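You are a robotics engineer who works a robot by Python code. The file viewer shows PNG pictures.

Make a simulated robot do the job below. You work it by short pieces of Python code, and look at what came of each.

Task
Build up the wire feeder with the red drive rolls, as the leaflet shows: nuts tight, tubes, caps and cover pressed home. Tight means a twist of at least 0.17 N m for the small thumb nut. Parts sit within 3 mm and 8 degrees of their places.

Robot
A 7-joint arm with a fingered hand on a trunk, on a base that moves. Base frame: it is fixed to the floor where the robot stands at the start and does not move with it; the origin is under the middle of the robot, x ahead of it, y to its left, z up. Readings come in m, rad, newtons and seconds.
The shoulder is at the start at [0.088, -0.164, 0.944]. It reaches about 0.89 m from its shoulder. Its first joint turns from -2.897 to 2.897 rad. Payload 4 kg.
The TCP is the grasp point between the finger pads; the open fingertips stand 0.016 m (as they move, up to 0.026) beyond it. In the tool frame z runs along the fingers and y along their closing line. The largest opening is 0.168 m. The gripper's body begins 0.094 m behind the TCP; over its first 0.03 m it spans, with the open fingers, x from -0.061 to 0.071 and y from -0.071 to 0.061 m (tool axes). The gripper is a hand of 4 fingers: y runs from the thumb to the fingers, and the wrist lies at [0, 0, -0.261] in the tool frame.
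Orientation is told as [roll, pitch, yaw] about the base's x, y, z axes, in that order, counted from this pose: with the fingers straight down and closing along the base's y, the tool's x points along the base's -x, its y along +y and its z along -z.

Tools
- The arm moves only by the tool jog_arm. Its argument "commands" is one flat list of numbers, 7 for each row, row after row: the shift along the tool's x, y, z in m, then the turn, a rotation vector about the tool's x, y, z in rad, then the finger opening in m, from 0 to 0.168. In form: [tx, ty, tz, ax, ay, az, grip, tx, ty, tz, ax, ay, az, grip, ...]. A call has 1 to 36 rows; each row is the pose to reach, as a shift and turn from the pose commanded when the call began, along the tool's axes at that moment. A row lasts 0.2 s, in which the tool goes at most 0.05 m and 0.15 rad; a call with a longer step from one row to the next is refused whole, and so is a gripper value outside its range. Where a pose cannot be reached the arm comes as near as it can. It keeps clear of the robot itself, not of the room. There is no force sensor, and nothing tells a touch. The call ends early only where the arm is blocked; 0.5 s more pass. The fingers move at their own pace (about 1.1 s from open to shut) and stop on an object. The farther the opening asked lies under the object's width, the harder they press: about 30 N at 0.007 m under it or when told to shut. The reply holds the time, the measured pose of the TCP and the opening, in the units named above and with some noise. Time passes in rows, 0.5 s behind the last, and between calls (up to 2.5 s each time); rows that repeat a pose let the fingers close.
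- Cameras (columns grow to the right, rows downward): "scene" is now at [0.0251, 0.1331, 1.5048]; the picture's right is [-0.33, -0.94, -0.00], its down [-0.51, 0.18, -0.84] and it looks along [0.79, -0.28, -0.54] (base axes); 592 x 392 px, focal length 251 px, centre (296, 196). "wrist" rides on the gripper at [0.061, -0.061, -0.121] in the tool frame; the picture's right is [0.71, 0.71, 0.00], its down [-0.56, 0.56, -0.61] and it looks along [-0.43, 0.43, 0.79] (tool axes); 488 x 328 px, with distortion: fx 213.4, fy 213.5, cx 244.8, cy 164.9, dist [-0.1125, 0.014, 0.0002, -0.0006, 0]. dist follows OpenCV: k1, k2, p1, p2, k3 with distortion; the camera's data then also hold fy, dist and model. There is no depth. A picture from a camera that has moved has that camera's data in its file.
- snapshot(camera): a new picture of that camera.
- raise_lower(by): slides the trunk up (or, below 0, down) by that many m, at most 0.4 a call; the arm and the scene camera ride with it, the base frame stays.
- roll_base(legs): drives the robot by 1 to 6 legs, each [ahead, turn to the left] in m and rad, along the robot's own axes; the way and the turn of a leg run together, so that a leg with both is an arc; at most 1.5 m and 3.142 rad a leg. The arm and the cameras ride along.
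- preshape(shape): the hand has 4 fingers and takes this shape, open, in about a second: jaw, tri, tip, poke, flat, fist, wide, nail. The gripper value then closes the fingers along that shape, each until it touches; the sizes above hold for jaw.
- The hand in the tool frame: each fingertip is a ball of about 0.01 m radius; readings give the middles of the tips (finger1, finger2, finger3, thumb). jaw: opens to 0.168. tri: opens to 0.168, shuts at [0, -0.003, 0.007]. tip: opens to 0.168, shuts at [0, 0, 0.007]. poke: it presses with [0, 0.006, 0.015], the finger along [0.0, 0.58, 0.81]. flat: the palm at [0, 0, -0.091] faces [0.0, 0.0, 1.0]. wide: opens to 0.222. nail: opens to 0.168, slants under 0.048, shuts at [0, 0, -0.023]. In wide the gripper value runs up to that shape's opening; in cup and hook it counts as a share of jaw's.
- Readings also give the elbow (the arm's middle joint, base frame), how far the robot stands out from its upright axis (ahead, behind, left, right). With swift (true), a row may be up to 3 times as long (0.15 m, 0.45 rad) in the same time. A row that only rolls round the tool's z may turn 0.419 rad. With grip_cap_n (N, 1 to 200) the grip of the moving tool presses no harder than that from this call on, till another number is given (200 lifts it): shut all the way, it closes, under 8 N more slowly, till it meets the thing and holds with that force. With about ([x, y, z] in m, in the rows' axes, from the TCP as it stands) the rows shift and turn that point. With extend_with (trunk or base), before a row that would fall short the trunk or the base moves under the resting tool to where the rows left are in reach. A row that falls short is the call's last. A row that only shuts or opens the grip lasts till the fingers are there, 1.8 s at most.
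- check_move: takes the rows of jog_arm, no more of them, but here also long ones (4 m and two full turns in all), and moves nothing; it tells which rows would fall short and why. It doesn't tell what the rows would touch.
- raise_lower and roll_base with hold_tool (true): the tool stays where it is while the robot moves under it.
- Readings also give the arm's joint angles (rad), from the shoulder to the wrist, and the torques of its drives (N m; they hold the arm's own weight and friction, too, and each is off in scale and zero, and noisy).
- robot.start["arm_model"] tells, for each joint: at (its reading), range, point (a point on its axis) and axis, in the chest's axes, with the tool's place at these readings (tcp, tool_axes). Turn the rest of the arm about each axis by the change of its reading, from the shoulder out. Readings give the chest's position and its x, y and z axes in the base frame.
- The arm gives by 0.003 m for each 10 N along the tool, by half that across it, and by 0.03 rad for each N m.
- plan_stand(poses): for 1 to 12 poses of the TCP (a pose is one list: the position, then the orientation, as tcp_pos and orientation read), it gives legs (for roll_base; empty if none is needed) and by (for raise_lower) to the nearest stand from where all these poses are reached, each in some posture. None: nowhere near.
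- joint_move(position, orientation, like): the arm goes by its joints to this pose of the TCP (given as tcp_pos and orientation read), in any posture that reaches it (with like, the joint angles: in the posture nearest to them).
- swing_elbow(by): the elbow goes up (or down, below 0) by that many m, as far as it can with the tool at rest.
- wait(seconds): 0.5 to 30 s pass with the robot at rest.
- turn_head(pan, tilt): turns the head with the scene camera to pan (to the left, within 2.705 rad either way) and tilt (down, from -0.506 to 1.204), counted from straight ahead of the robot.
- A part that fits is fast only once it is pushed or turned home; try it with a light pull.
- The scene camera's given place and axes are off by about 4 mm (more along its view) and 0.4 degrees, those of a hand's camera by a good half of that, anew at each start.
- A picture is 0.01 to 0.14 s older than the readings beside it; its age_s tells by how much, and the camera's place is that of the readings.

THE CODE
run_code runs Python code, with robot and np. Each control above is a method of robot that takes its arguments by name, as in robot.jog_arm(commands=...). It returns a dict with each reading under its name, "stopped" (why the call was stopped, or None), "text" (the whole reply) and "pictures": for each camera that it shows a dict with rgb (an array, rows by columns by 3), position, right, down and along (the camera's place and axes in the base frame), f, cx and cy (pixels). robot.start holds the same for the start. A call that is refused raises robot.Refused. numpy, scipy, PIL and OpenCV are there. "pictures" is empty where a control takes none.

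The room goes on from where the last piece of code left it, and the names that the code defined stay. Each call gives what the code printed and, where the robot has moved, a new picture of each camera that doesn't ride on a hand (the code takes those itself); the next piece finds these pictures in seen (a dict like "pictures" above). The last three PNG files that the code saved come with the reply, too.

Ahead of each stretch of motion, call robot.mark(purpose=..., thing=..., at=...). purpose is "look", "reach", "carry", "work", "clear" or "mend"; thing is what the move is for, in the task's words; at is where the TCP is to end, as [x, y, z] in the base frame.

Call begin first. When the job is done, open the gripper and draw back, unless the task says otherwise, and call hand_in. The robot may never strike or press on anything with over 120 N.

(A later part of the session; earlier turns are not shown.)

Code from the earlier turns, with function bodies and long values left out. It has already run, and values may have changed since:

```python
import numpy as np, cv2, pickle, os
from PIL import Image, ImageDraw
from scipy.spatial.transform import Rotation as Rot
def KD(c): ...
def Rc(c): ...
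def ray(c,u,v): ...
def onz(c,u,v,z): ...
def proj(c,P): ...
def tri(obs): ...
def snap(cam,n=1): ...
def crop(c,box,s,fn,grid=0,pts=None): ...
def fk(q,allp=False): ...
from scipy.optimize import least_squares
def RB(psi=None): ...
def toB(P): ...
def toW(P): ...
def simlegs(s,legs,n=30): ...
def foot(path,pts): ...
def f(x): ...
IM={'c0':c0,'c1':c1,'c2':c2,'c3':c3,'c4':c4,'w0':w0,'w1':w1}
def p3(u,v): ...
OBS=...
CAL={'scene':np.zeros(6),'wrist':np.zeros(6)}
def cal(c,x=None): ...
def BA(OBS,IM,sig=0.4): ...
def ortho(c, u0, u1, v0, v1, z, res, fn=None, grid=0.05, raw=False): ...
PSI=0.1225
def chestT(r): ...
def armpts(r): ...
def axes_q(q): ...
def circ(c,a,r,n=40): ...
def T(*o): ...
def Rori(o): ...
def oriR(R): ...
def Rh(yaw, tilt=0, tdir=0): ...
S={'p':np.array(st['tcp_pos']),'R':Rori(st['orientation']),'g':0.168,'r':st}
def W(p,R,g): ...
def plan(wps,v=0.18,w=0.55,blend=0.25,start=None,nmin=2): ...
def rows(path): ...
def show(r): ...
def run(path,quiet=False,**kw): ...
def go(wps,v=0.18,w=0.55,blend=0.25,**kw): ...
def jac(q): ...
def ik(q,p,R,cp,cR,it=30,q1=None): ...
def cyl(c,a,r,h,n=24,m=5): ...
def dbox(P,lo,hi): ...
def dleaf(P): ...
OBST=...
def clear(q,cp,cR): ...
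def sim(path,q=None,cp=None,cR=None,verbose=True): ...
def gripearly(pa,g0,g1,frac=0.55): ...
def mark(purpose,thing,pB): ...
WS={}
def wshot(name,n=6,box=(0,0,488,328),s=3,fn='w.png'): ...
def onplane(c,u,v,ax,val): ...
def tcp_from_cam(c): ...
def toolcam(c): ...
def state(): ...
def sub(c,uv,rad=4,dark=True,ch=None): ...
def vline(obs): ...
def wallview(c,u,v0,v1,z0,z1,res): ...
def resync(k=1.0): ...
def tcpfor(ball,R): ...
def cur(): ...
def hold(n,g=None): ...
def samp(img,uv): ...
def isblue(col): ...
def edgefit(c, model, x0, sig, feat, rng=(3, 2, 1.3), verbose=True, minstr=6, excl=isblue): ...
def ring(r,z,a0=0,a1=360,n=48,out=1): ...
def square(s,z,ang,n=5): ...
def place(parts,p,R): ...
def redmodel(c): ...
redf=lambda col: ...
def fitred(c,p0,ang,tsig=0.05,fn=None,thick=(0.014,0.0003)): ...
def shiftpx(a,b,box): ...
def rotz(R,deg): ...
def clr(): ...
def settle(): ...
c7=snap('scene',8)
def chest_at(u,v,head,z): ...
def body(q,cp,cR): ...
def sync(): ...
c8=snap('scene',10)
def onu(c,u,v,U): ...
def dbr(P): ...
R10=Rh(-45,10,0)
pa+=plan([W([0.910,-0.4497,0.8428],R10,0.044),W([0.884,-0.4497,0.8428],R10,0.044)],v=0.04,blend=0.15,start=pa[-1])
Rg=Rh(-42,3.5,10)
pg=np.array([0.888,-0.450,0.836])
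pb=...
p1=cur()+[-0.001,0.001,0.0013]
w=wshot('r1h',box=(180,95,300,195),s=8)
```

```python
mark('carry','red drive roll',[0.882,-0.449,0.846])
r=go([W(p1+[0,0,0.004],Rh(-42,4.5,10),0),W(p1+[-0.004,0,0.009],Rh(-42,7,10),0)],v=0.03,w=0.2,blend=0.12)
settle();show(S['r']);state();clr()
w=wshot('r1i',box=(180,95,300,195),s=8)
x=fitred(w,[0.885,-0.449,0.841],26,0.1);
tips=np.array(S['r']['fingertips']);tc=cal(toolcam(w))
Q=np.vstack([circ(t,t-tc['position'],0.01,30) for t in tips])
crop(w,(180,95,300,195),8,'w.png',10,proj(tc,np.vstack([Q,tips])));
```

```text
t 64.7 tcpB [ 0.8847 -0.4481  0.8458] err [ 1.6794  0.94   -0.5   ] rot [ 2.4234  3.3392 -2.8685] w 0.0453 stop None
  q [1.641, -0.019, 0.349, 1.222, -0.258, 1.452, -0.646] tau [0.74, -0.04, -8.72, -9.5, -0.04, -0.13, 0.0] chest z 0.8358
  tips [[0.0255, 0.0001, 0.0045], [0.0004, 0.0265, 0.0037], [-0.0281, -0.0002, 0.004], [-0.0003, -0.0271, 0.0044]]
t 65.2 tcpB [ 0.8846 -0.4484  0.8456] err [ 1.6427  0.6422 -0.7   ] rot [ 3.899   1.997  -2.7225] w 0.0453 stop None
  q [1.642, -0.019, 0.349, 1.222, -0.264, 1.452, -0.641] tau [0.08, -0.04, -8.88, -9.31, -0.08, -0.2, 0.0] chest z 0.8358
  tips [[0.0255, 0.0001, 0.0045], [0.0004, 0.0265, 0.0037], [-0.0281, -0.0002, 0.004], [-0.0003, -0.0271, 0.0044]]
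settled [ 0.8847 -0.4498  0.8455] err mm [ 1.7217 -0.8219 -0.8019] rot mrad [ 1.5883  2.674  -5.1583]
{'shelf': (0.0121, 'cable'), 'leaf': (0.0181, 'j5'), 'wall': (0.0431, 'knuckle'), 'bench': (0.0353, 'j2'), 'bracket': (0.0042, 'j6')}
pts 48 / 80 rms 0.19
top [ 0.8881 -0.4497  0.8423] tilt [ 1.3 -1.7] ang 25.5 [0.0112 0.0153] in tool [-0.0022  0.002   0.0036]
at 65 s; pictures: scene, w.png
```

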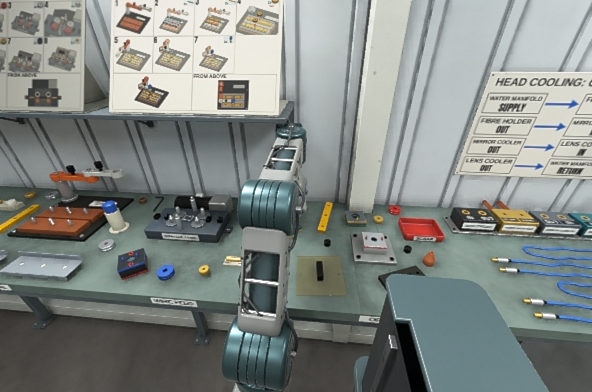

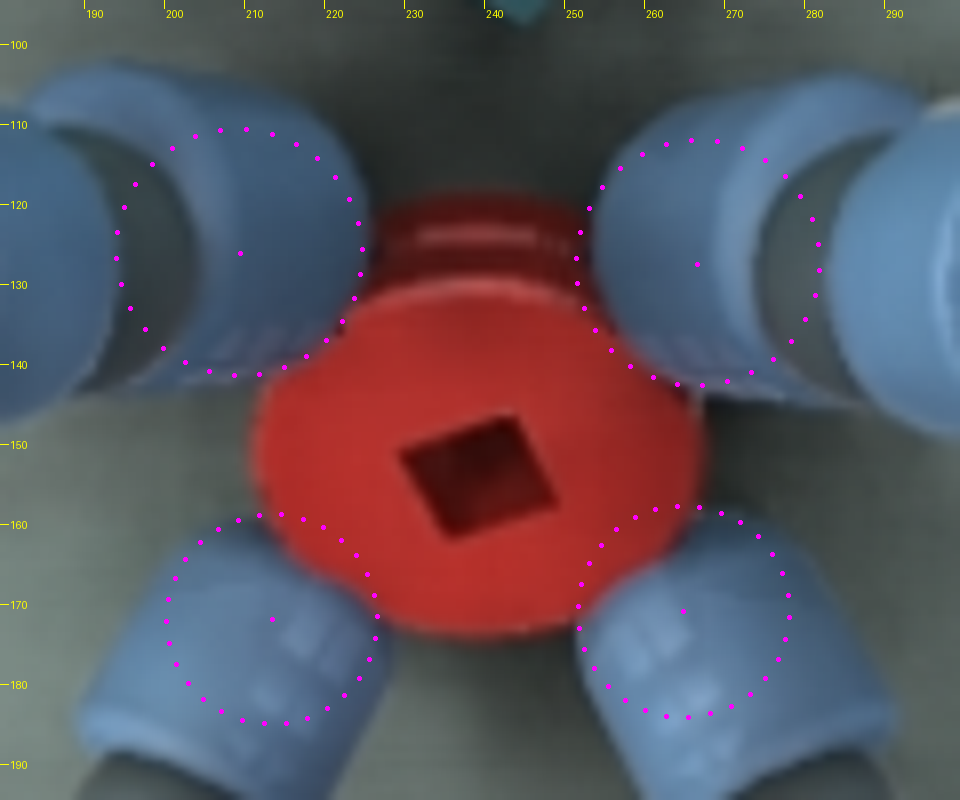

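```python
Rp=rotz(Rg,-25.5)
pa=plan([W([0.878,-0.449,0.862],Rh(-42,16,5),0),W([0.862,-0.447,0.89],Rh(-45,28,0),0),W([0.80,-0.44,0.94],Rh(-58,22,0),0),W([0.745,-0.43,0.955],Rh(-67.5,10,-10),0)],v=0.12,w=0.45,blend=0.25)
qe=sim(pa)
cp,cR=chestT(S['r'])
for dz in (0,0.1,0.19):
  for dv in (0.28,0.34):
    cp2=cp+toW([0.005,dv,dz])
    for p,R in (([0.75,-0.106,0.95],Rp),([0.769,-0.106,0.905],Rp),([0.769,-0.106,0.878],Rp),([0.811,-0.106,0.91],Rh(-90,13))):
        q,e=ik(qe,toW(p),R,cp2,cR,60);print(dz,dv,p,q.round(2),round(e,4),{o:(round(d,3),k) for o,(d,k) in clear(q,cp2,cR).items() if d<0.03})
```

```text
n 14 q [ 1.2339  0.4861 -0.1402  1.4399 -0.0101  1.6672 -0.5515] e 0.0 {'shelf': (0.007, 'j6', 3), 'leaf': (0.0109, 'j5', 2), 'wall': (0.0449, 'knuckle', 0), 'bench': (0.0347, 'j2', 9), 'bracket': (0.0062, 'j6', 0)}
0 0.28 [0.75, -0.106, 0.95] [ 1.12  0.52 -0.01  1.31 -0.05  1.78 -0.43] 0.0 {'shelf': (0.017, 'neck'), 'leaf': (0.017, 'neck')}
0 0.28 [0.769, -0.106, 0.905] [ 1.09  0.58  0.02  1.44 -0.17  1.62 -0.34] 0.0 {'shelf': (0.001, 'j6'), 'leaf': (0.001, 'j6')}
0 0.28 [0.769, -0.106, 0.878] [ 0.95  0.66  0.06  1.49  0.35  1.53 -0.8 ] 0.0 {'shelf': (-0.002, 'j6'), 'leaf': (-0.0, 'j6')}
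0 0.28 [0.811, -0.106, 0.91] [ 1.26  0.3  -0.04  1.51 -0.03  1.45  0.01] 0.0 {'shelf': (0.003, 'j6'), 'leaf': (0.003, 'j6')}
0 0.34 [0.75, -0.106, 0.95] [ 1.28  0.46 -0.03  1.33 -0.02  1.78 -0.57] 0.0 {'shelf': (0.017, 'neck'), 'leaf': (0.017, 'neck')}
0 0.34 [0.769, -0.106, 0.905] [ 1.25  0.51 -0.01  1.47 -0.07  1.62 -0.53] 0.0 {'shelf': (-0.002, 'j6'), 'leaf': (-0.002, 'j6')}
0 0.34 [0.769, -0.106, 0.878] [ 1.22  0.52 -0.01  1.57  0.11  1.52 -0.69] 0.0 {'shelf': (-0.0, 'j6'), 'leaf': (0.002, 'j6')}
0 0.34 [0.811, -0.106, 0.91] [ 1.67 -0.14 -0.06  1.53  0.04  1.44 -0.02] 0.0 {'shelf': (0.003, 'j6'), 'leaf': (0.003, 'j6')}
0.1 0.28 [0.75, -0.106, 0.95] [ 1.02  0.62 -0.07  1.72  0.07  1.42 -0.56] 0.0 {'shelf': (0.017, 'neck'), 'leaf': (0.017, 'neck')}
0.1 0.28 [0.769, -0.106, 0.905] [ 1.04  0.61  0.01  1.8   0.04  1.27 -0.52] 0.0 {'shelf': (-0.002, 'j6'), 'leaf': (-0.002, 'j6')}
0.1 0.28 [0.769, -0.106, 0.878] [ 1.03  0.62  0.03  1.87  0.03  1.18 -0.52] 0.0 {'shelf': (0.003, 'j6'), 'leaf': (0.005, 'j6')}
0.1 0.28 [0.811, -0.106, 0.91] [ 1.15  0.48 -0.03  1.85 -0.04  1.1  -0.04] 0.0 {'shelf': (0.002, 'j6'), 'leaf': (0.002, 'j6')}
0.1 0.34 [0.75, -0.106, 0.95] [ 1.23  0.53 -0.1   1.76  0.02  1.42 -0.63] 0.0 {'shelf': (0.017, 'neck'), 'leaf': (0.017, 'neck')}
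0.1 0.34 [0.769, -0.106, 0.905] [ 1.22  0.54 -0.02  1.83  0.01  1.27 -0.61] 0.0 {'shelf': (-0.005, 'j6'), 'leaf': (-0.005, 'j6')}
0.1 0.34 [0.769, -0.106, 0.878] [ 1.21  0.54 -0.    1.91  0.01  1.18 -0.61] 0.0 {'shelf': (0.001, 'j6'), 'leaf': (0.003, 'j6')}
0.1 0.34 [0.811, -0.106, 0.91] [ 1.32  0.44 -0.05  1.87 -0.1   1.1  -0.11] 0.0 {'shelf': (0.0, 'j6'), 'leaf': (0.0, 'j6')}
0.19 0.28 [0.75, -0.106, 0.95] [ 1.    0.68 -0.01  1.98  0.02  1.11 -0.53] 0.0 {'shelf': (0.017, 'neck'), 'leaf': (0.017, 'neck')}
0.19 0.28 [0.769, -0.106, 0.905] [ 1.03  0.62  0.1   2.02  0.02  0.96 -0.51] 0.0 {'shelf': (-0.002, 'j6'), 'leaf': (-0.002, 'j6')}
0.19 0.28 [0.769, -0.106, 0.878] [ 1.04  0.6   0.14  2.07  0.02  0.87 -0.5 ] 0.0 {'shelf': (0.003, 'j6'), 'leaf': (0.005, 'j6')}
0.19 0.28 [0.811, -0.106, 0.91] [ 1.14  0.48  0.06  2.06 -0.02  0.79 -0.06] 0.0 {'shelf': (0.002, 'j6'), 'leaf': (0.002, 'j6')}
0.19 0.34 [0.75, -0.106, 0.95] [ 1.22  0.55 -0.05  2.03  0.01  1.11 -0.62] 0.0 {'shelf': (0.017, 'neck'), 'leaf': (0.017, 'neck')}
0.19 0.34 [0.769, -0.106, 0.905] [ 1.22  0.54  0.07  2.05  0.01  0.96 -0.61] 0.0 {'shelf': (-0.005, 'j6'), 'leaf': (-0.004, 'j6')}
0.19 0.34 [0.769, -0.106, 0.878] [ 1.22  0.54  0.12  2.1   0.01  0.86 -0.6 ] 0.0 {'shelf': (0.001, 'j6'), 'leaf': (0.004, 'j6')}
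0.19 0.34 [0.811, -0.106, 0.91] [ 1.29  0.46  0.05  2.08 -0.06  0.79 -0.15] 0.0 {'shelf': (-0.001, 'j6'), 'leaf': (-0.001, 'j6')}
at 65 s; pictures: none, as the robot has not moved
```

```python
pa=plan([W([0.877,-0.449,0.860],Rh(-42,16,5),0),W([0.860,-0.447,0.887],Rh(-45,28,0),0),W([0.80,-0.44,0.935],Rh(-58,22,0),0),W([0.745,-0.43,0.95],Rh(-67.5,10,-8),0)],v=0.12,w=0.45,blend=0.25)
sim(pa)
mark('carry','red drive roll',[0.769,-0.106,0.878])
r=run(pa);clr()
w=wshot('r1j',fn=None)
if r['width']>0.03 and not r['stopped']:
    S['r']=robot.raise_lower(by=0.11,hold_tool=True);show(S['r'])
    def roll(legs):
        cp,cR=chestT(S['r']);pl=cR.T@(S['p']-cp);Rl=cR.T@S['R']
        r=robot.roll_base(legs=legs);S['r']=r;cp,cR=chestT(r);S['p']=cp+cR@pl;S['R']=cR@Rl;show(r)
        print('chestB',toB(cp),np.rad2deg(np.arctan2(cR[1,0],cR[0,0])-PSI).round(2))
        if r['stopped']:print(r['text'])
    roll([[0.29,0.015]]);settle();show(S['r']);clr();state()
w=wshot('fc')
```

```text
n 13 q [ 1.2682  0.4306 -0.1573  1.4755  0.0179  1.6488 -0.558 ] e 0.0 {'shelf': (0.0095, 'j6', 3), 'leaf': (0.0134, 'j6', 3), 'wall': (0.0451, 'knuckle', 0), 'bench': (0.0347, 'j2', 8), 'bracket': (0.0064, 'j6', 0)}
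t 68.2 tcpB [ 0.7487 -0.4291  0.9497] err [ 3.6771  0.9007 -0.3   ] rot [-0.6335  4.877  -1.1509] w 0.0453 stop None
  q [1.21, 0.51, -0.131, 1.449, 0.038, 1.651, -0.597] tau [-0.62, 0.29, -4.62, -9.32, -0.07, -0.17, 0.01] chest z 0.8349
  tips [[0.0255, 0.0001, 0.0045], [0.0004, 0.0265, 0.0037], [-0.0281, -0.0002, 0.004], [-0.0003, -0.0271, 0.0044]]
{'shelf': (0.0406, 'neck'), 'leaf': (0.0364, 'neck'), 'bench': (0.0392, 'j3'), 'bracket': (0.0257, 'neck')}
t 70.4 tcpB [ 0.7484 -0.4291  0.9492] err [ 3.3793  0.9374 -0.8   ] rot [-2.4865  4.1243 -1.1557] w 0.0453 stop None
  q [1.335, 0.316, -0.241, 1.944, 0.03, 1.265, -0.522] tau [0.19, -0.05, -4.25, -9.88, -0.04, -0.2, -0.01] chest z 0.9452
  tips [[0.0255, 0.0001, 0.0045], [0.0004, 0.0265, 0.0037], [-0.0281, -0.0002, 0.004], [-0.0003, -0.0271, 0.0044]]
t 72.5 tcpB [ 0.7512 -0.1301  0.9499] err [2.7175 1.0002 0.52  ] rot [-3.3454  4.9277 -0.5383] w 0.0453 stop None
  q [1.333, 0.316, -0.241, 1.943, 0.033, 1.267, -0.524] tau [0.01, 0.0, -4.12, -9.45, -0.05, -0.24, 0.0] chest z 0.9446
  tips [[0.0255, 0.0001, 0.0045], [0.0004, 0.0265, 0.0037], [-0.0281, -0.0002, 0.004], [-0.0003, -0.0271, 0.0044]]
chestB [ 0.2851 -0.1973  0.9446] 89.75
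t 73.0 tcpB [ 0.7512 -0.1304  0.9499] err [2.6808 0.7025 0.52  ] rot [-1.2576  2.5676 -0.2719] w 0.0453 stop None
  q [1.335, 0.316, -0.241, 1.943, 0.031, 1.267, -0.522] tau [0.02, 0.05, -4.07, -9.42, -0.02, -0.27, -0.01] chest z 0.9446
  tips [[0.0255, 0.0001, 0.0045], [0.0004, 0.0265, 0.0037], [-0.0281, -0.0002, 0.004], [-0.0003, -0.0271, 0.0044]]
{'shelf': (0.0384, 'neck'), 'leaf': (0.0342, 'neck'), 'bench': (0.0345, 'j2')}
settled [ 0.7503 -0.1295  0.9491] err mm [ 1.8005  1.5461 -0.2334] rot mrad [-1.1837  1.9982 -2.4616]
at 73 s; pictures: scene, w.png
```

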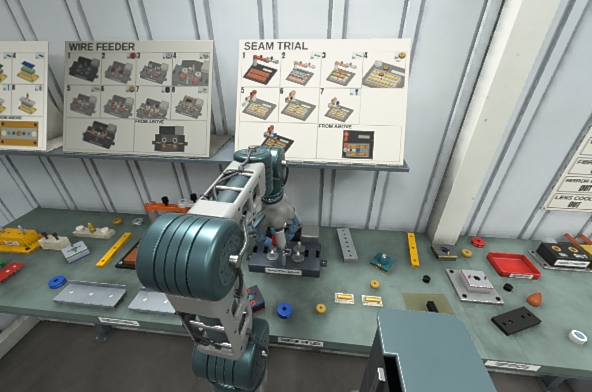

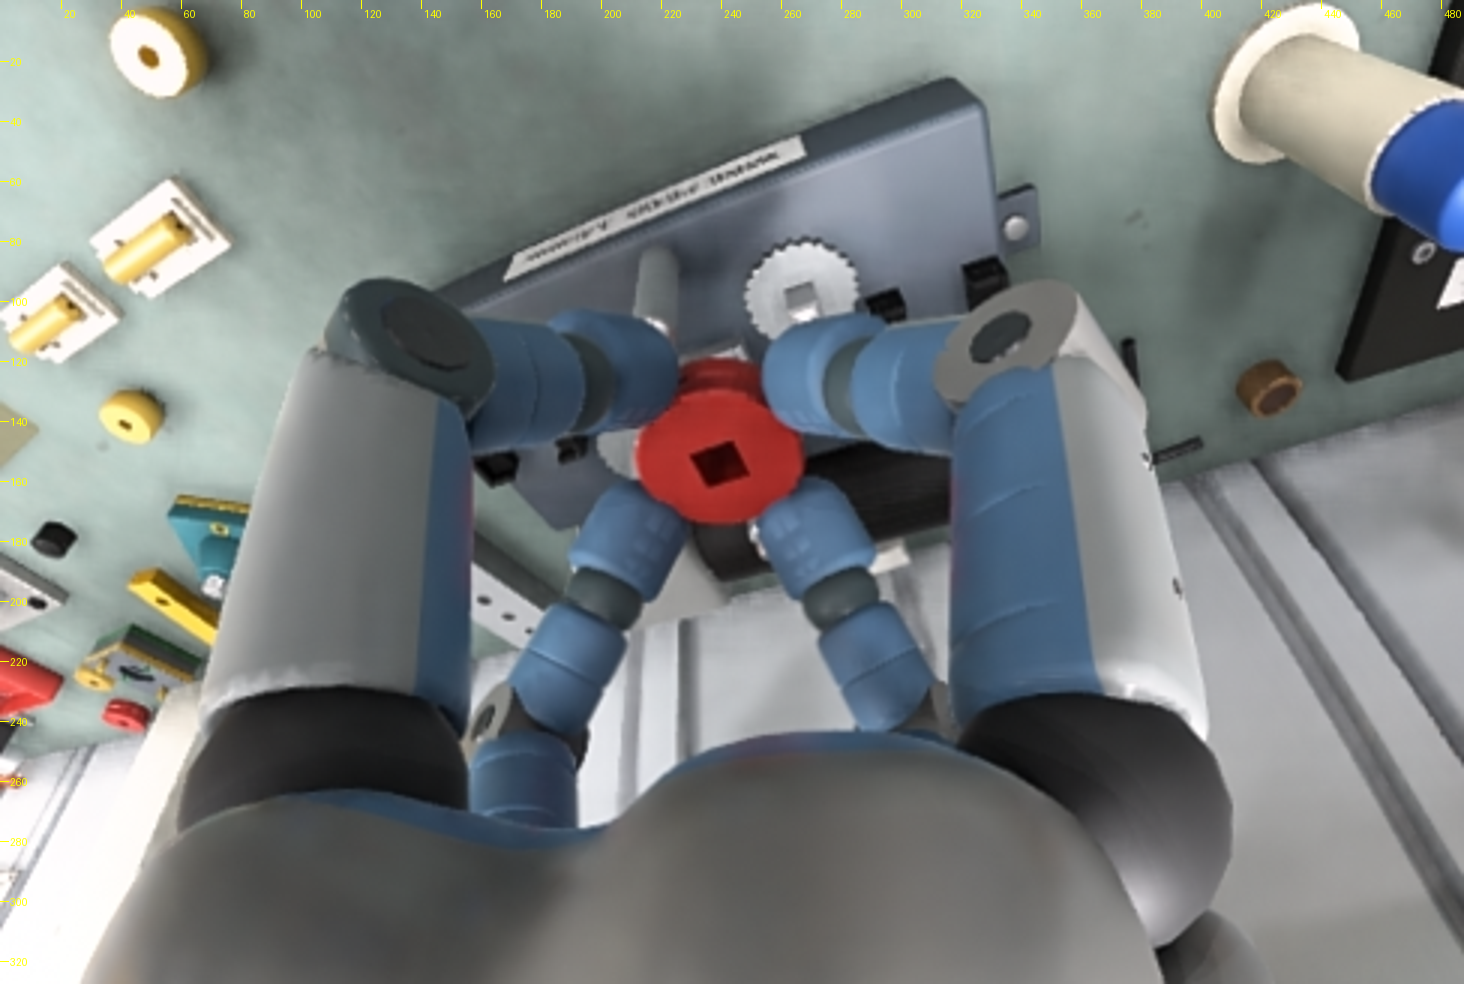

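```python
def sync2():
    r=S['r'];p,R=tcp_from_cam(robot.snapshot(camera='wrist')['pictures']['wrist'])
    S['p']=(np.array(r['tcp_pos'])+p)/2;Ra=Rori(r['orientation']);S['R']=Rot.from_rotvec(0.5*Rot.from_matrix(R@Ra.T).as_rotvec()).as_matrix()@Ra
sync2()
def multi(ims,fn,cols=None):
    cols=cols or len(ims);wd=max(m.width for m in ims);h=max(m.height for m in ims)
    I=Image.new('RGB',(wd*cols,h*((len(ims)+cols-1)//cols)))
    for i,m in enumerate(ims):I.paste(m,(i%cols*wd,i//cols*h))
    I.save(fn)
crop(WS['fa'],(265,20,405,150),11,'a.png',5)
crop(WS['fb'],(270,15,410,145),11,'b.png',5)
crop(WS['fc'],(205,15,355,125),11,'c.png',5);
```

```text
at 73 s; pictures: a.png, b.png, c.png
```

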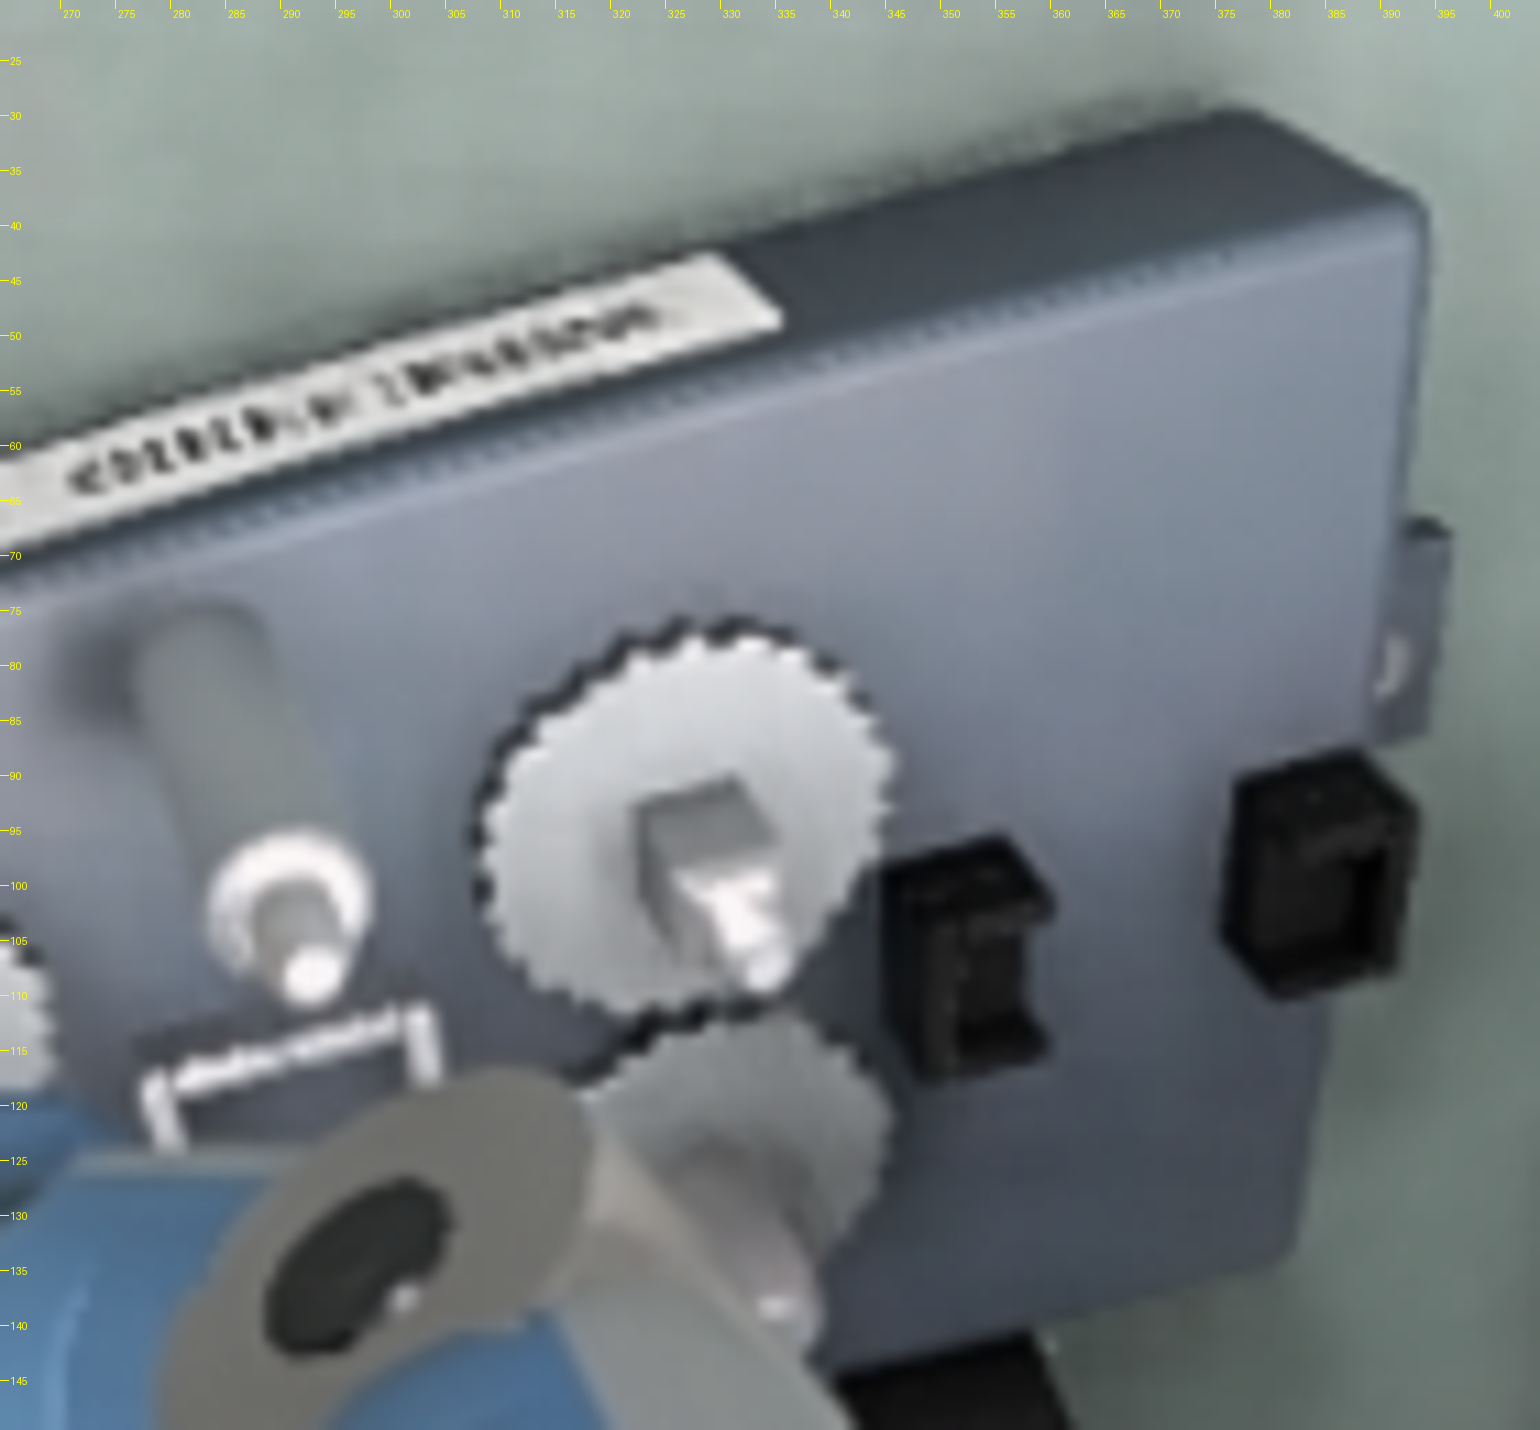

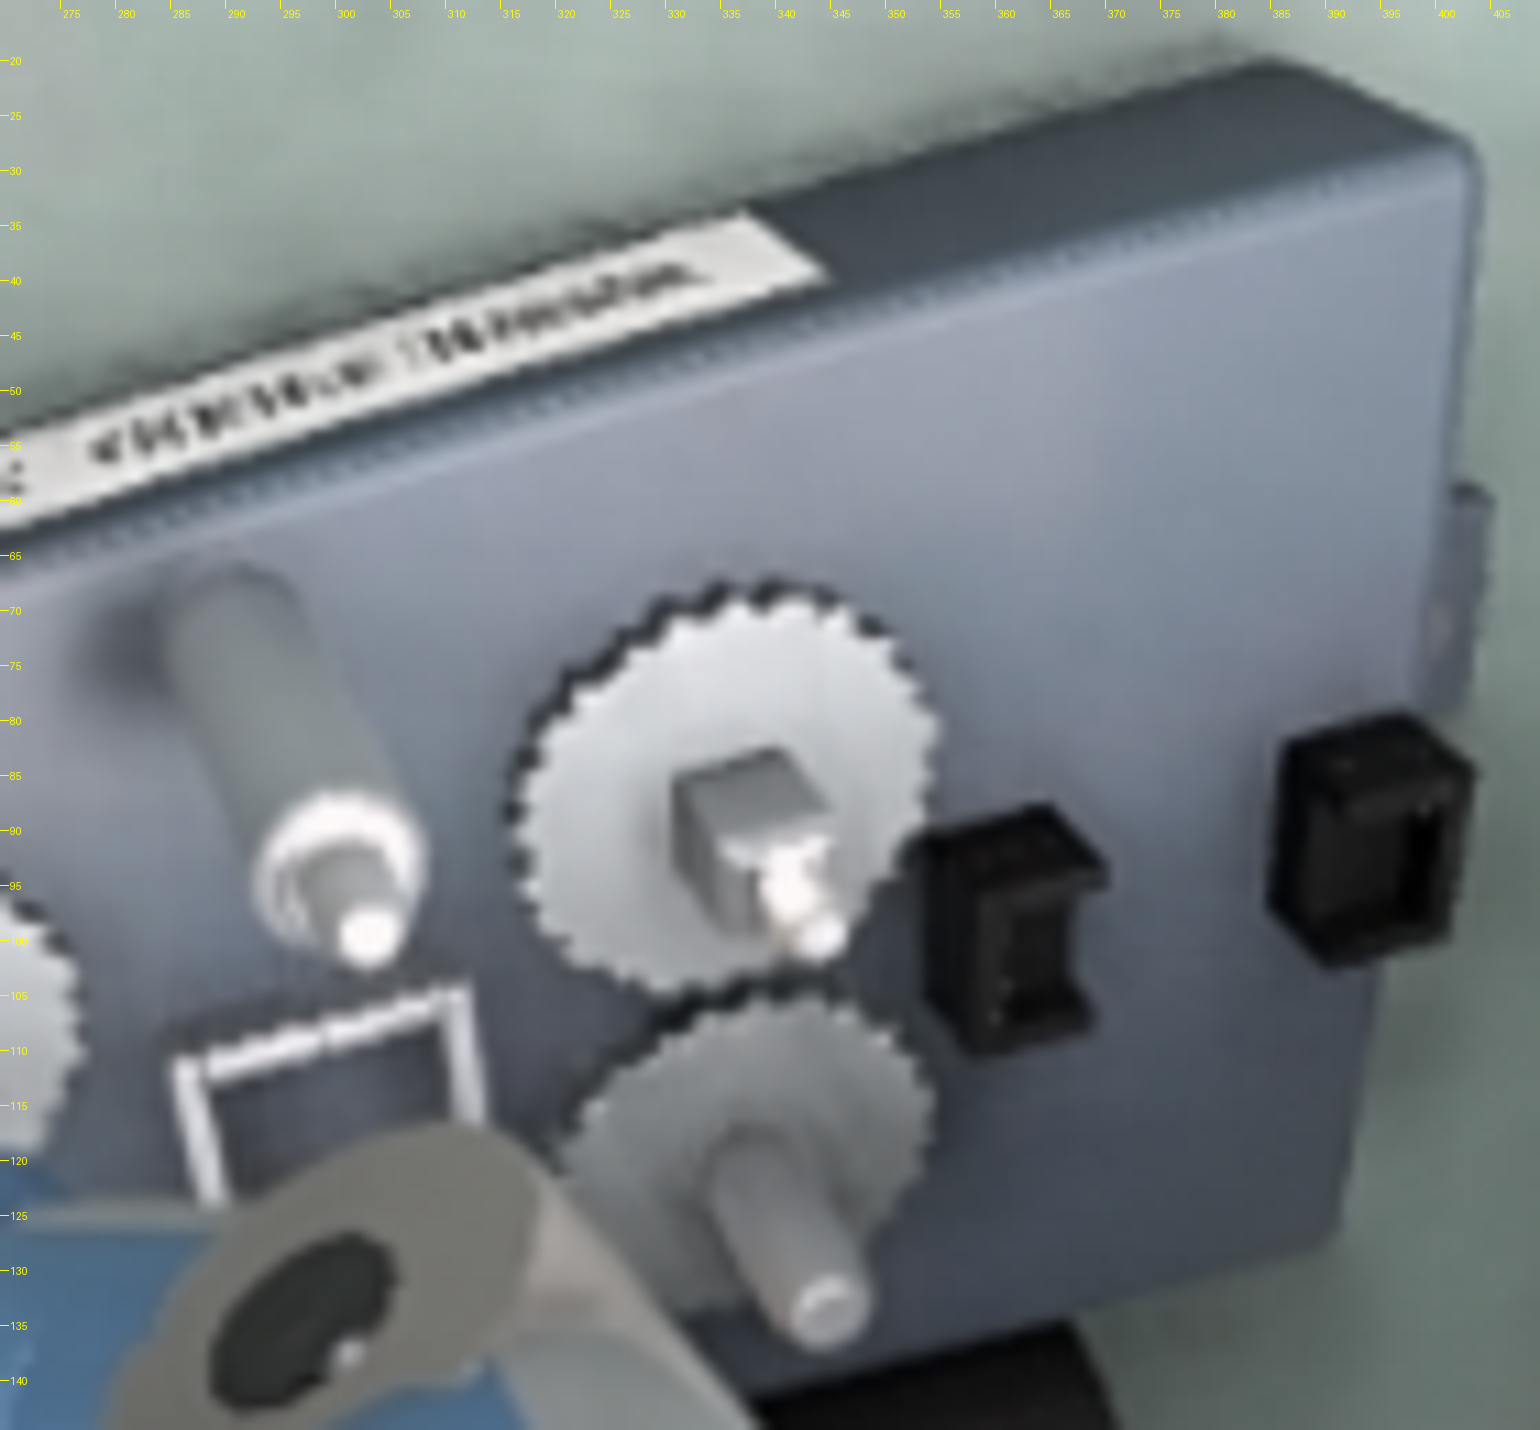

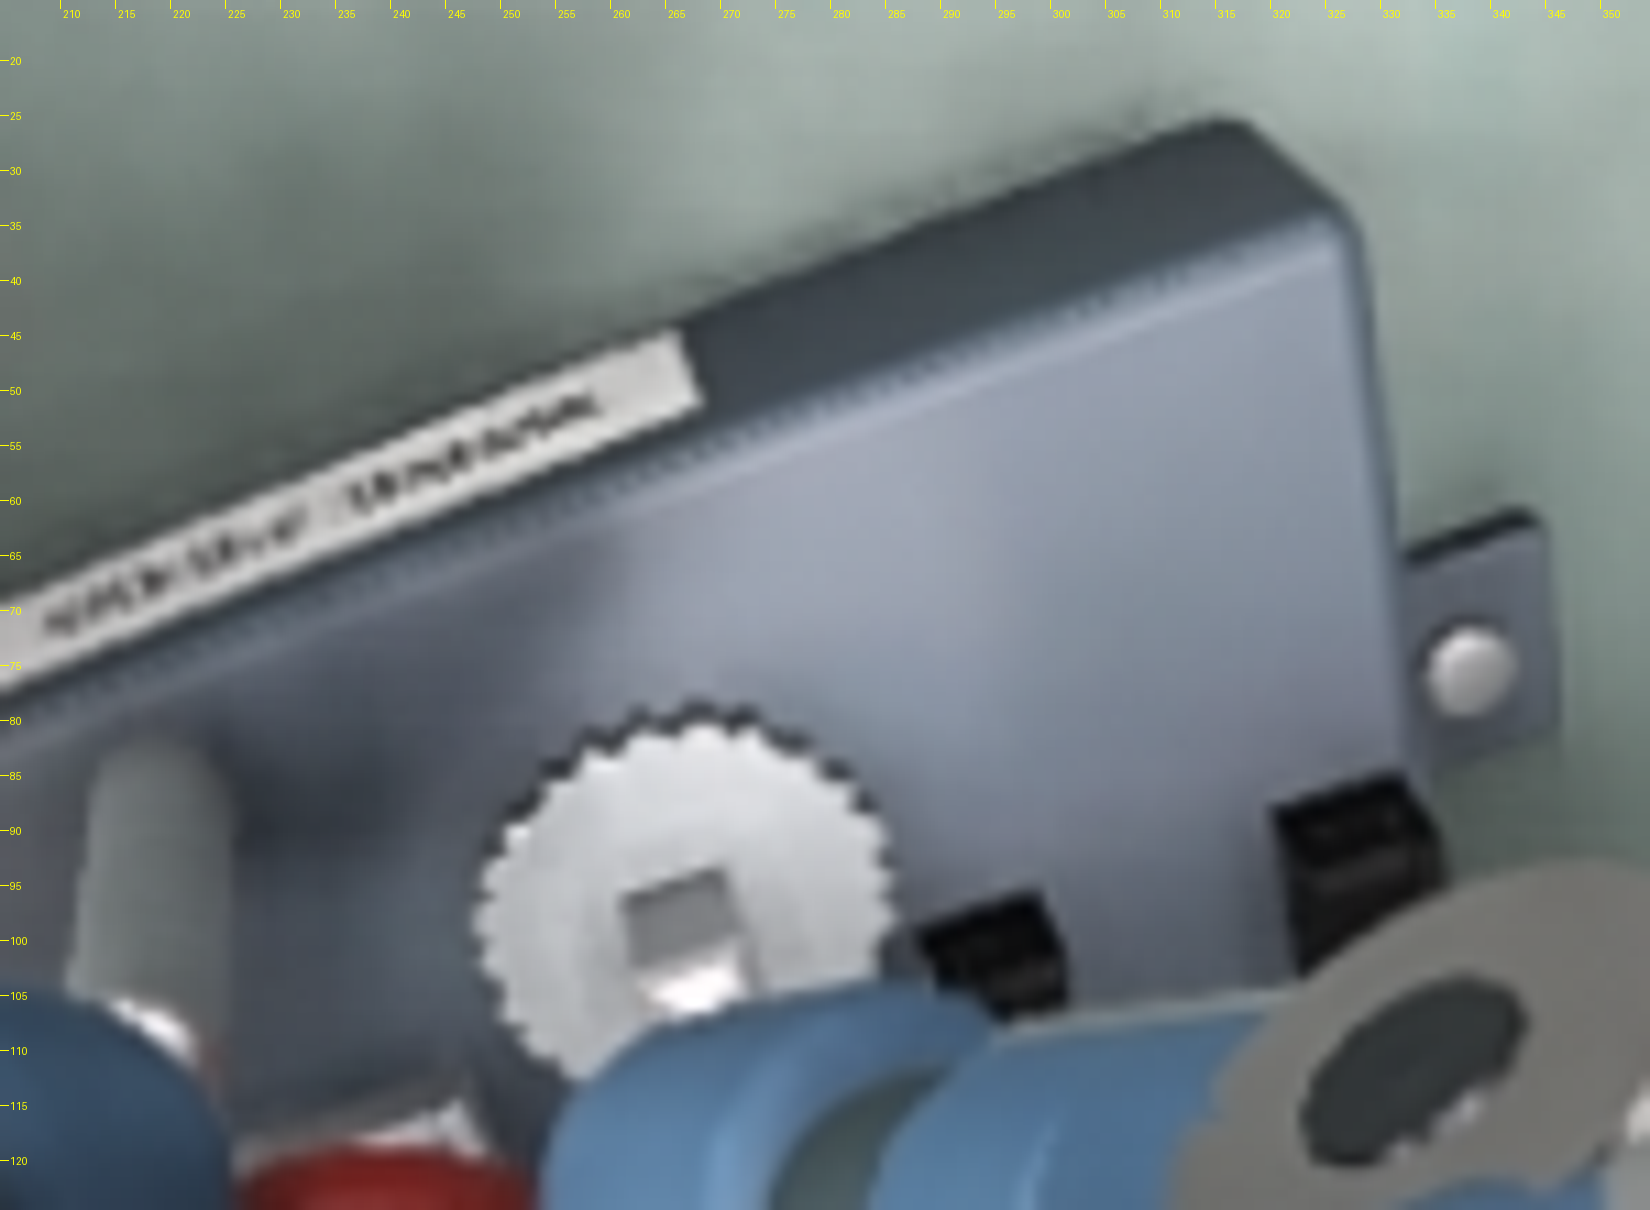

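```python
def pk(box,s,X,Y): return (box[0]+X/s-.5,box[1]+Y/s-.5)
for n in('fa','fb','fc','r1a','r1b','r1c'):IM[n]=WS[n]
IM['c7']=c7;IM['c8']=c8
def add(k,n,uv): OBS.setdefault(k,{})[n]=tuple(uv)
F={'fa':((265,20),{'labLo':(713,252),'labHi':(786,323),'sqB1':(634,806),'sqB2':(735,775),'sqT1':(672,872),'sqT2':(780,840),'ci1':(878,862),'ci2':(1003,832),'ci3':(1058,900),'co1':(1235,778),'co2':(1357,746),'co3':(1422,808),'studL':(764,968),'postF':(312,975),'shF':(291,905)}),
'fb':((270,15),{'labLo':(746,212),'labHi':(829,277),'sqB1':(671,776),'sqB2':(778,745),'sqT1':(722,845),'sqT2':(832,808),'ci1':(916,828),'ci2':(1046,801),'ci3':(1110,872),'co1':(1282,742),'co2':(1408,709),'co3':(1478,768),'studL':(822,935),'postF':(368,935),'shF':(340,872),'pinL':(830,1310)}),
'fc':((205,15),{'labLo':(678,327),'labHi':(704,403),'sqB1':(618,901),'sqB2':(721,867),'sqT1':(640,978),'sqT2':(743,943),'ci1':(918,930),'ci2':(1040,890),'co1':(1270,808),'co2':(1402,771),'screwL':(1471,672)})}
for n,(b,d) in F.items():
    for k,xy in d.items():add(k,n,pk(b,11,*xy))
for k,d in {'pinL':{'c0':(262.9,217.6),'c3':(273.7,237.6),'c4':p3(247,1081)},'postF':{'c0':(278.6,219.3),'c3':(280.9,253),'c4':(100.8,371)},'screwL':{'c0':(246.2,238),'c3':(248.5,250.2)},
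 'teal':{'c3':(388.5,262.3),'c0':(335.4,201.2),'c4':(229,285),'fa':(92.5,185),'r1b':p3(700,126),'fc':p3(215,586)}}.items():
    for n,uv in d.items():add(k,n,uv)
def auto(k,names,rad_m=0.0045,ch=None,mx=3):
    P=tri([(cal(IM[n]),*uv) for n,uv in OBS[k].items()])[0]
    for n in names:
        c=cal(IM[n]);uv=proj(c,P)[0];rad=max(2,int(round(rad_m*c['f']/np.linalg.norm(P-c['position'])*1.3)))
        try: u2=sub(c,uv,rad,ch=ch)
        except Exception as e: print(k,n,'out',uv);continue
        print(k,n,uv.round(1),(np.array(u2)-uv).round(1))
        if np.linalg.norm(np.array(u2)-uv)<mx:add(k,n,u2)
auto('nutB',['fa','fb','fc','c7'],0.004);auto('nutA',['fc','c7','c8'],0.004);auto('nutC',['fa','fb','fc'],0.004);auto('ybar',['fa'],0.004)
add('ybar0','r1b',sub(WS['r1b'],p3(283,133),8));add('ybar0','fa',sub(WS['fa'],(66.7,190.3),3));add('ybar0','w1',p3(781,660));add('ybar0','c3',p3(1266,805));add('ybar0','c4',p3(772,808));auto('ybar0',['fb','fc','r1a'],0.004)
auto('red1',['r1a','r1b','r1c'],0.007,ch=0)
def poseoff(c,y):
    d=dict(c);d['position']=c['position']+toW(y[3:]);d['right'],d['down'],d['along']=(Rot.from_rotvec(toW(y[:3])).as_matrix()@Rc(c)).T;return d
def BA2(OBS,IM,sig=0.35):
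    from scipy.sparse import lil_matrix
    names=[k for k in OBS if len(OBS[k])>1];ims=list(IM);P0=np.array([tri([(cal(IM[n]),*uv) for n,uv in OBS[k].items()])[0] for k in names])
    by={n:[(i,OBS[k][n]) for i,k in enumerate(names) if n in OBS[k]] for n in ims};N=len(ims)
    def res(x):
        P=x[12+6*N:].reshape(-1,3);r=[]
        for j,n in enumerate(ims):
            c=IM[n];wr='dist' in c;y=x[12+6*j:18+6*j];c=poseoff(cal(c,x[6:12] if wr else x[:6]),y)
            if by[n]:r.append(((proj(c,P[[i for i,_ in by[n]]])-np.array([u for _,u in by[n]]))/sig).ravel())
            r.append(y/(np.array([.002]*3+[.001]*3) if wr else np.array([.0007]*3+[.0005]*3)))
        r+=[x[:3]/0.007,x[3:6]/0.004,x[6:9]/0.005,x[9:12]/0.0025]
        return np.concatenate(r)
    s=least_squares(res,np.r_[CAL['scene'],CAL['wrist'],np.zeros(6*N),P0.ravel()],loss='soft_l1',x_scale=0.003,max_nfev=30)
    sd=np.sqrt(np.diag(np.linalg.inv(s.jac.T@s.jac)))
    print('rms',np.sqrt(np.mean(s.fun**2)),'\n',s.x[:12],'\n',sd[:12])
    return s.x[:12],{n:s.x[12+6*j:18+6*j] for j,n in enumerate(ims)},dict(zip(names,s.x[12+6*N:].reshape(-1,3))),dict(zip(names,sd[12+6*N:].reshape(-1,3)))
x,OFF,PP,SD=BA2(OBS,IM);CAL['scene']=x[:6];CAL['wrist']=x[6:]
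for n in IM:
    if 'r' in IM[n]:
        p,R=tcp_from_cam(IM[n]);p2,_=tcp_from_cam(poseoff(IM[n],OFF[n]));print(n,'fit-cam',toB(p2-p)*1000,'reading-cam',toB(np.array(IM[n]['r']['tcp_pos'])-p)*1000,'rot',OFF[n][:3]*1000)
for k in list(F['fb'][1])+['nutA','nutB','nutC','red1','red2','teal','screwL']:print(k,toB(PP[k]),(SD[k]*1000).round(1))
```

```text
nutB fa [ 71.1 123.8] [-1.4  0.2]
nutB fb [ 75.1 121.3] [-1.7  1. ]
nutB fc [ 43.5 140.3] [-2.2  0.9]
nutB c7 [372.8 268.2] [-0.2  0.2]
nutA fc [50.3 19. ] [-1.1 -0.3]
nutA c7 [314.3 290.2] [0.2 0.3]
nutA c8 [203.9 268.1] [ 0.  -0.5]
nutC fa [ 36.  218.4] [-1.3  0.5]
nutC fb [ 40.8 219. ] [-1.9  0.9]
nutC fc [ 32.3 226.5] [-1.4  0.6]
ybar fa [ 87.6 208. ] [-0.3  0.4]
ybar0 fb [ 71.9 189.8] [-0.6  0.7]
ybar0 fc [ 54.3 199.6] [-0.7  0.7]
ybar0 r1a [93.5 45.2] [-0.2 -0.6]
red1 r1a [242.4 121.5] [-0.1  0.9]
red1 r1b [242.7 120.4] [-0.6  1.2]
red1 r1c [239.5 147.9] [-1.   1.5]
rms 0.6369003380291387 
 [-0.0028  0.0036  0.0079  0.0006 -0.0004 -0.0038 -0.0031  0.0031 -0.0027  0.002   0.0003  0.0011] 
 [0.0011 0.0011 0.0009 0.0011 0.0014 0.0011 0.0022 0.002  0.0017 0.001  0.0013 0.0012]
r2a fit-cam [0.2976 0.8923 0.2594] reading-cam [-0.7672  0.7034  2.2786] rot [ 1.7864 -0.174  -0.6207]
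fa fit-cam [ 0.2749 -1.0518  0.1049] reading-cam [ 0.3033 -1.9963  1.4706] rot [ 0.0937  0.262  -0.6932]
fb fit-cam [-0.3876 -0.2684 -0.4697] reading-cam [ 0.3186 -1.5146  0.6075] rot [0.9138 0.521  0.4022]
fc fit-cam [ 0.0739 -0.5258 -0.9825] reading-cam [ 0.8804 -0.8436  0.7534] rot [-0.9012  0.3778  0.2182]
r1a fit-cam [ 0.3007 -0.001  -0.0122] reading-cam [-0.575  -0.8402  0.3284] rot [-0.1298 -0.0244  0.1657]
r1b fit-cam [-0.3874  0.4374 -0.208 ] reading-cam [-1.8461 -0.1307  0.9111] rot [-0.6412 -0.5523  1.5618]
r1c fit-cam [-0.0224  0.7186 -0.0395] reading-cam [-0.6411 -0.4517  2.3925] rot [0.2503 0.0265 0.2694]
labLo [ 0.7292 -0.0912  0.8293] [1.3 1.1 3.2]
labHi [ 0.7292 -0.0913  0.8495] [1.3 1.1 3. ]
sqB1 [ 0.7631 -0.1116  0.8634] [1.6 1.  2.8]
sqB2 [ 0.7633 -0.102   0.8628] [1.6 1.1 2.8]
sqT1 [ 0.7641 -0.1112  0.8746] [1.6 1.  2.7]
sqT2 [ 0.7635 -0.1017  0.8749] [1.6 1.1 2.7]
ci1 [ 0.7809 -0.0866  0.8555] [1.9 1.2 3.1]
ci2 [ 0.7804 -0.0748  0.8567] [1.9 1.4 3. ]
ci3 [ 0.7825 -0.0734  0.867 ] [ 7.4  6.3 11.4]
co1 [ 0.7794 -0.0531  0.8583] [1.9 1.7 3.2]
co2 [ 0.7799 -0.0407  0.8577] [1.9 1.8 3.2]
co3 [ 0.7799 -0.0406  0.8698] [ 6.6  7.7 10.6]
studL [ 0.7635 -0.1089  0.8922] [5.8 3.6 8.7]
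postF [ 0.7404 -0.1465  0.911 ] [1.5 0.9 2.5]
shF [ 0.7446 -0.1456  0.8947] [5.1 1.7 8.7]
pinL [ 0.8096 -0.1064  0.8856] [1.9 1.2 2.6]
nutA [ 0.6208 -0.2633  0.8372] [0.8 0.8 1.7]
nutB [ 0.7153 -0.4151  0.8375] [0.9 0.9 1.7]
nutC [ 0.8748 -0.7358  0.8378] [1.  1.  1.8]
red1 [ 0.9261 -0.4506  0.8348] [1.7 0.9 1.9]
red2 [ 0.9256 -0.8071  0.8376] [1.5 1.2 2.2]
teal [ 0.8074 -0.4546  0.859 ] [1.  0.9 1.7]
screwL [ 0.7915 -0.0238  0.8259] [1.9 1.4 3.1]
at 73 s; pictures: none, as the robot has not moved
```

```python
def inhand_red(c,ang,fn=None):
    p,R=tcp_from_cam(c);x=fitred(c,toB(p+R@np.array([-0.002,0.002,0.004])),ang,0.2,fn)
    top=toW(x[:3]);cam=cal(c)['position'];top=cam+(top-cam)*0.978
    Rr=RB()@Rot.from_rotvec([x[3],x[4],0]).as_matrix()@Rot.from_euler('z',x[5]).as_matrix()
    return R.T@(top-p),R.T@Rr
tp,tR=inhand_red(WS['fc'],0);print(tp)
Rp=Rh(-67.5,5,-8)
print('roll orientation at Rp (deg)',np.rad2deg(Rot.from_matrix(RB().T@Rp@tR).as_rotvec()))
SH_L=np.array([0.769,-0.1063]);SH_R=np.array([0.769,-0.1863])
def tcp_for_bottom(xy,zb,R,tp,th=0.014): return np.r_[xy,zb+th]-toB(R@tp)
ph=tcp_for_bottom(SH_L,0.892,Rp,tp);print(ph)
pa=plan([W(ph+[-0.006,-0.003,0.018],Rh(-67.5,7,-8),0),W(ph,Rp,0)],v=0.07,w=0.3,blend=0.2);sim(pa)
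sim(pa+plan([W(ph-[0,0,0.03],Rp,0)],v=0.03,start=pa[-1]))
```

```text
pts 48 / 80 rms 0.35
top [ 0.7528 -0.1319  0.9467] tilt [ 0.8 -4.8] ang 0.9 [0.0111 0.0157] in tool [-0.0029  0.0009  0.0029]
[-0.0015 -0.0004  0.0002]
roll orientation at Rp (deg) [1.452  0.0192 0.1345]
[ 0.7688 -0.1048  0.9062]
n 7 q [ 1.2967  0.29   -0.0775  1.9224  0.0291  1.2098 -0.4415] e 0.0 {'shelf': (0.008, 'j6', 6), 'leaf': (0.008, 'j6', 6), 'bench': (0.0345, 'j2', 0)}
n 15 q [ 1.2936  0.2964 -0.0541  2.0036  0.0222  1.1052 -0.4375] e 0.0 {'shelf': (0.008, 'j6', 6), 'leaf': (0.008, 'j6', 6), 'bench': (0.0345, 'j2', 0)}
at 73 s; pictures: none, as the robot has not moved
```

```python
mark('carry','red drive roll',ph)
r=run(pa+[pa[-1]]);clr();state()
w=wshot('fd',box=(150,50,350,200),s=8)
def overlay_shaft(c,xy,off=np.zeros(3)):
    P=[circ(toW(np.r_[xy,0.8605]+off),[0,0,1],0.0185,40)]
    for z in(0.8605,0.8725):P.append(toW(np.array([[xy[0]+a,xy[1]+b,z] for a in(-.0048,.0048) for b in(-.0048,.0048)])+off))
    P.append(toW(np.r_[xy,0.885]+off)[None]);return np.vstack(P)
crop(w,(150,50,350,200),8,'w.png',10,proj(cal(w),overlay_shaft(w,SH_L)))
tp,tR=inhand_red(w,0);print(tp)
```

```text
t 74.9 tcpB [ 0.7681 -0.105   0.9066] err [-0.6673 -0.2654  0.4363] rot [ 1.1212 -4.6813  1.4753] w 0.0453 stop None
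  q [1.295, 0.297, -0.082, 1.929, 0.024, 1.206, -0.442] tau [0.46, 0.26, -5.52, -8.91, -0.06, -0.21, -0.03] chest z 0.9446
  tips [[0.0255, 0.0001, 0.0045], [0.0004, 0.0265, 0.0037], [-0.0281, -0.0002, 0.004], [-0.0003, -0.0271, 0.0044]]
{'shelf': (0.0095, 'j6'), 'leaf': (0.0095, 'j6'), 'bench': (0.0361, 'j2')}
settled [ 0.7673 -0.1064  0.9053] err mm [-1.5342 -1.6585 -0.8296] rot mrad [ 0.8008 -5.3715  0.6491]
pts 47 / 80 rms 0.2
top [ 0.7702 -0.1091  0.9017] tilt [ 0.8 -0.7] ang -0.3 [0.0112 0.0153] in tool [-0.0034  0.0014  0.0039]
[-0.002   0.0001  0.0012]
at 75 s; pictures: scene, w.png
```

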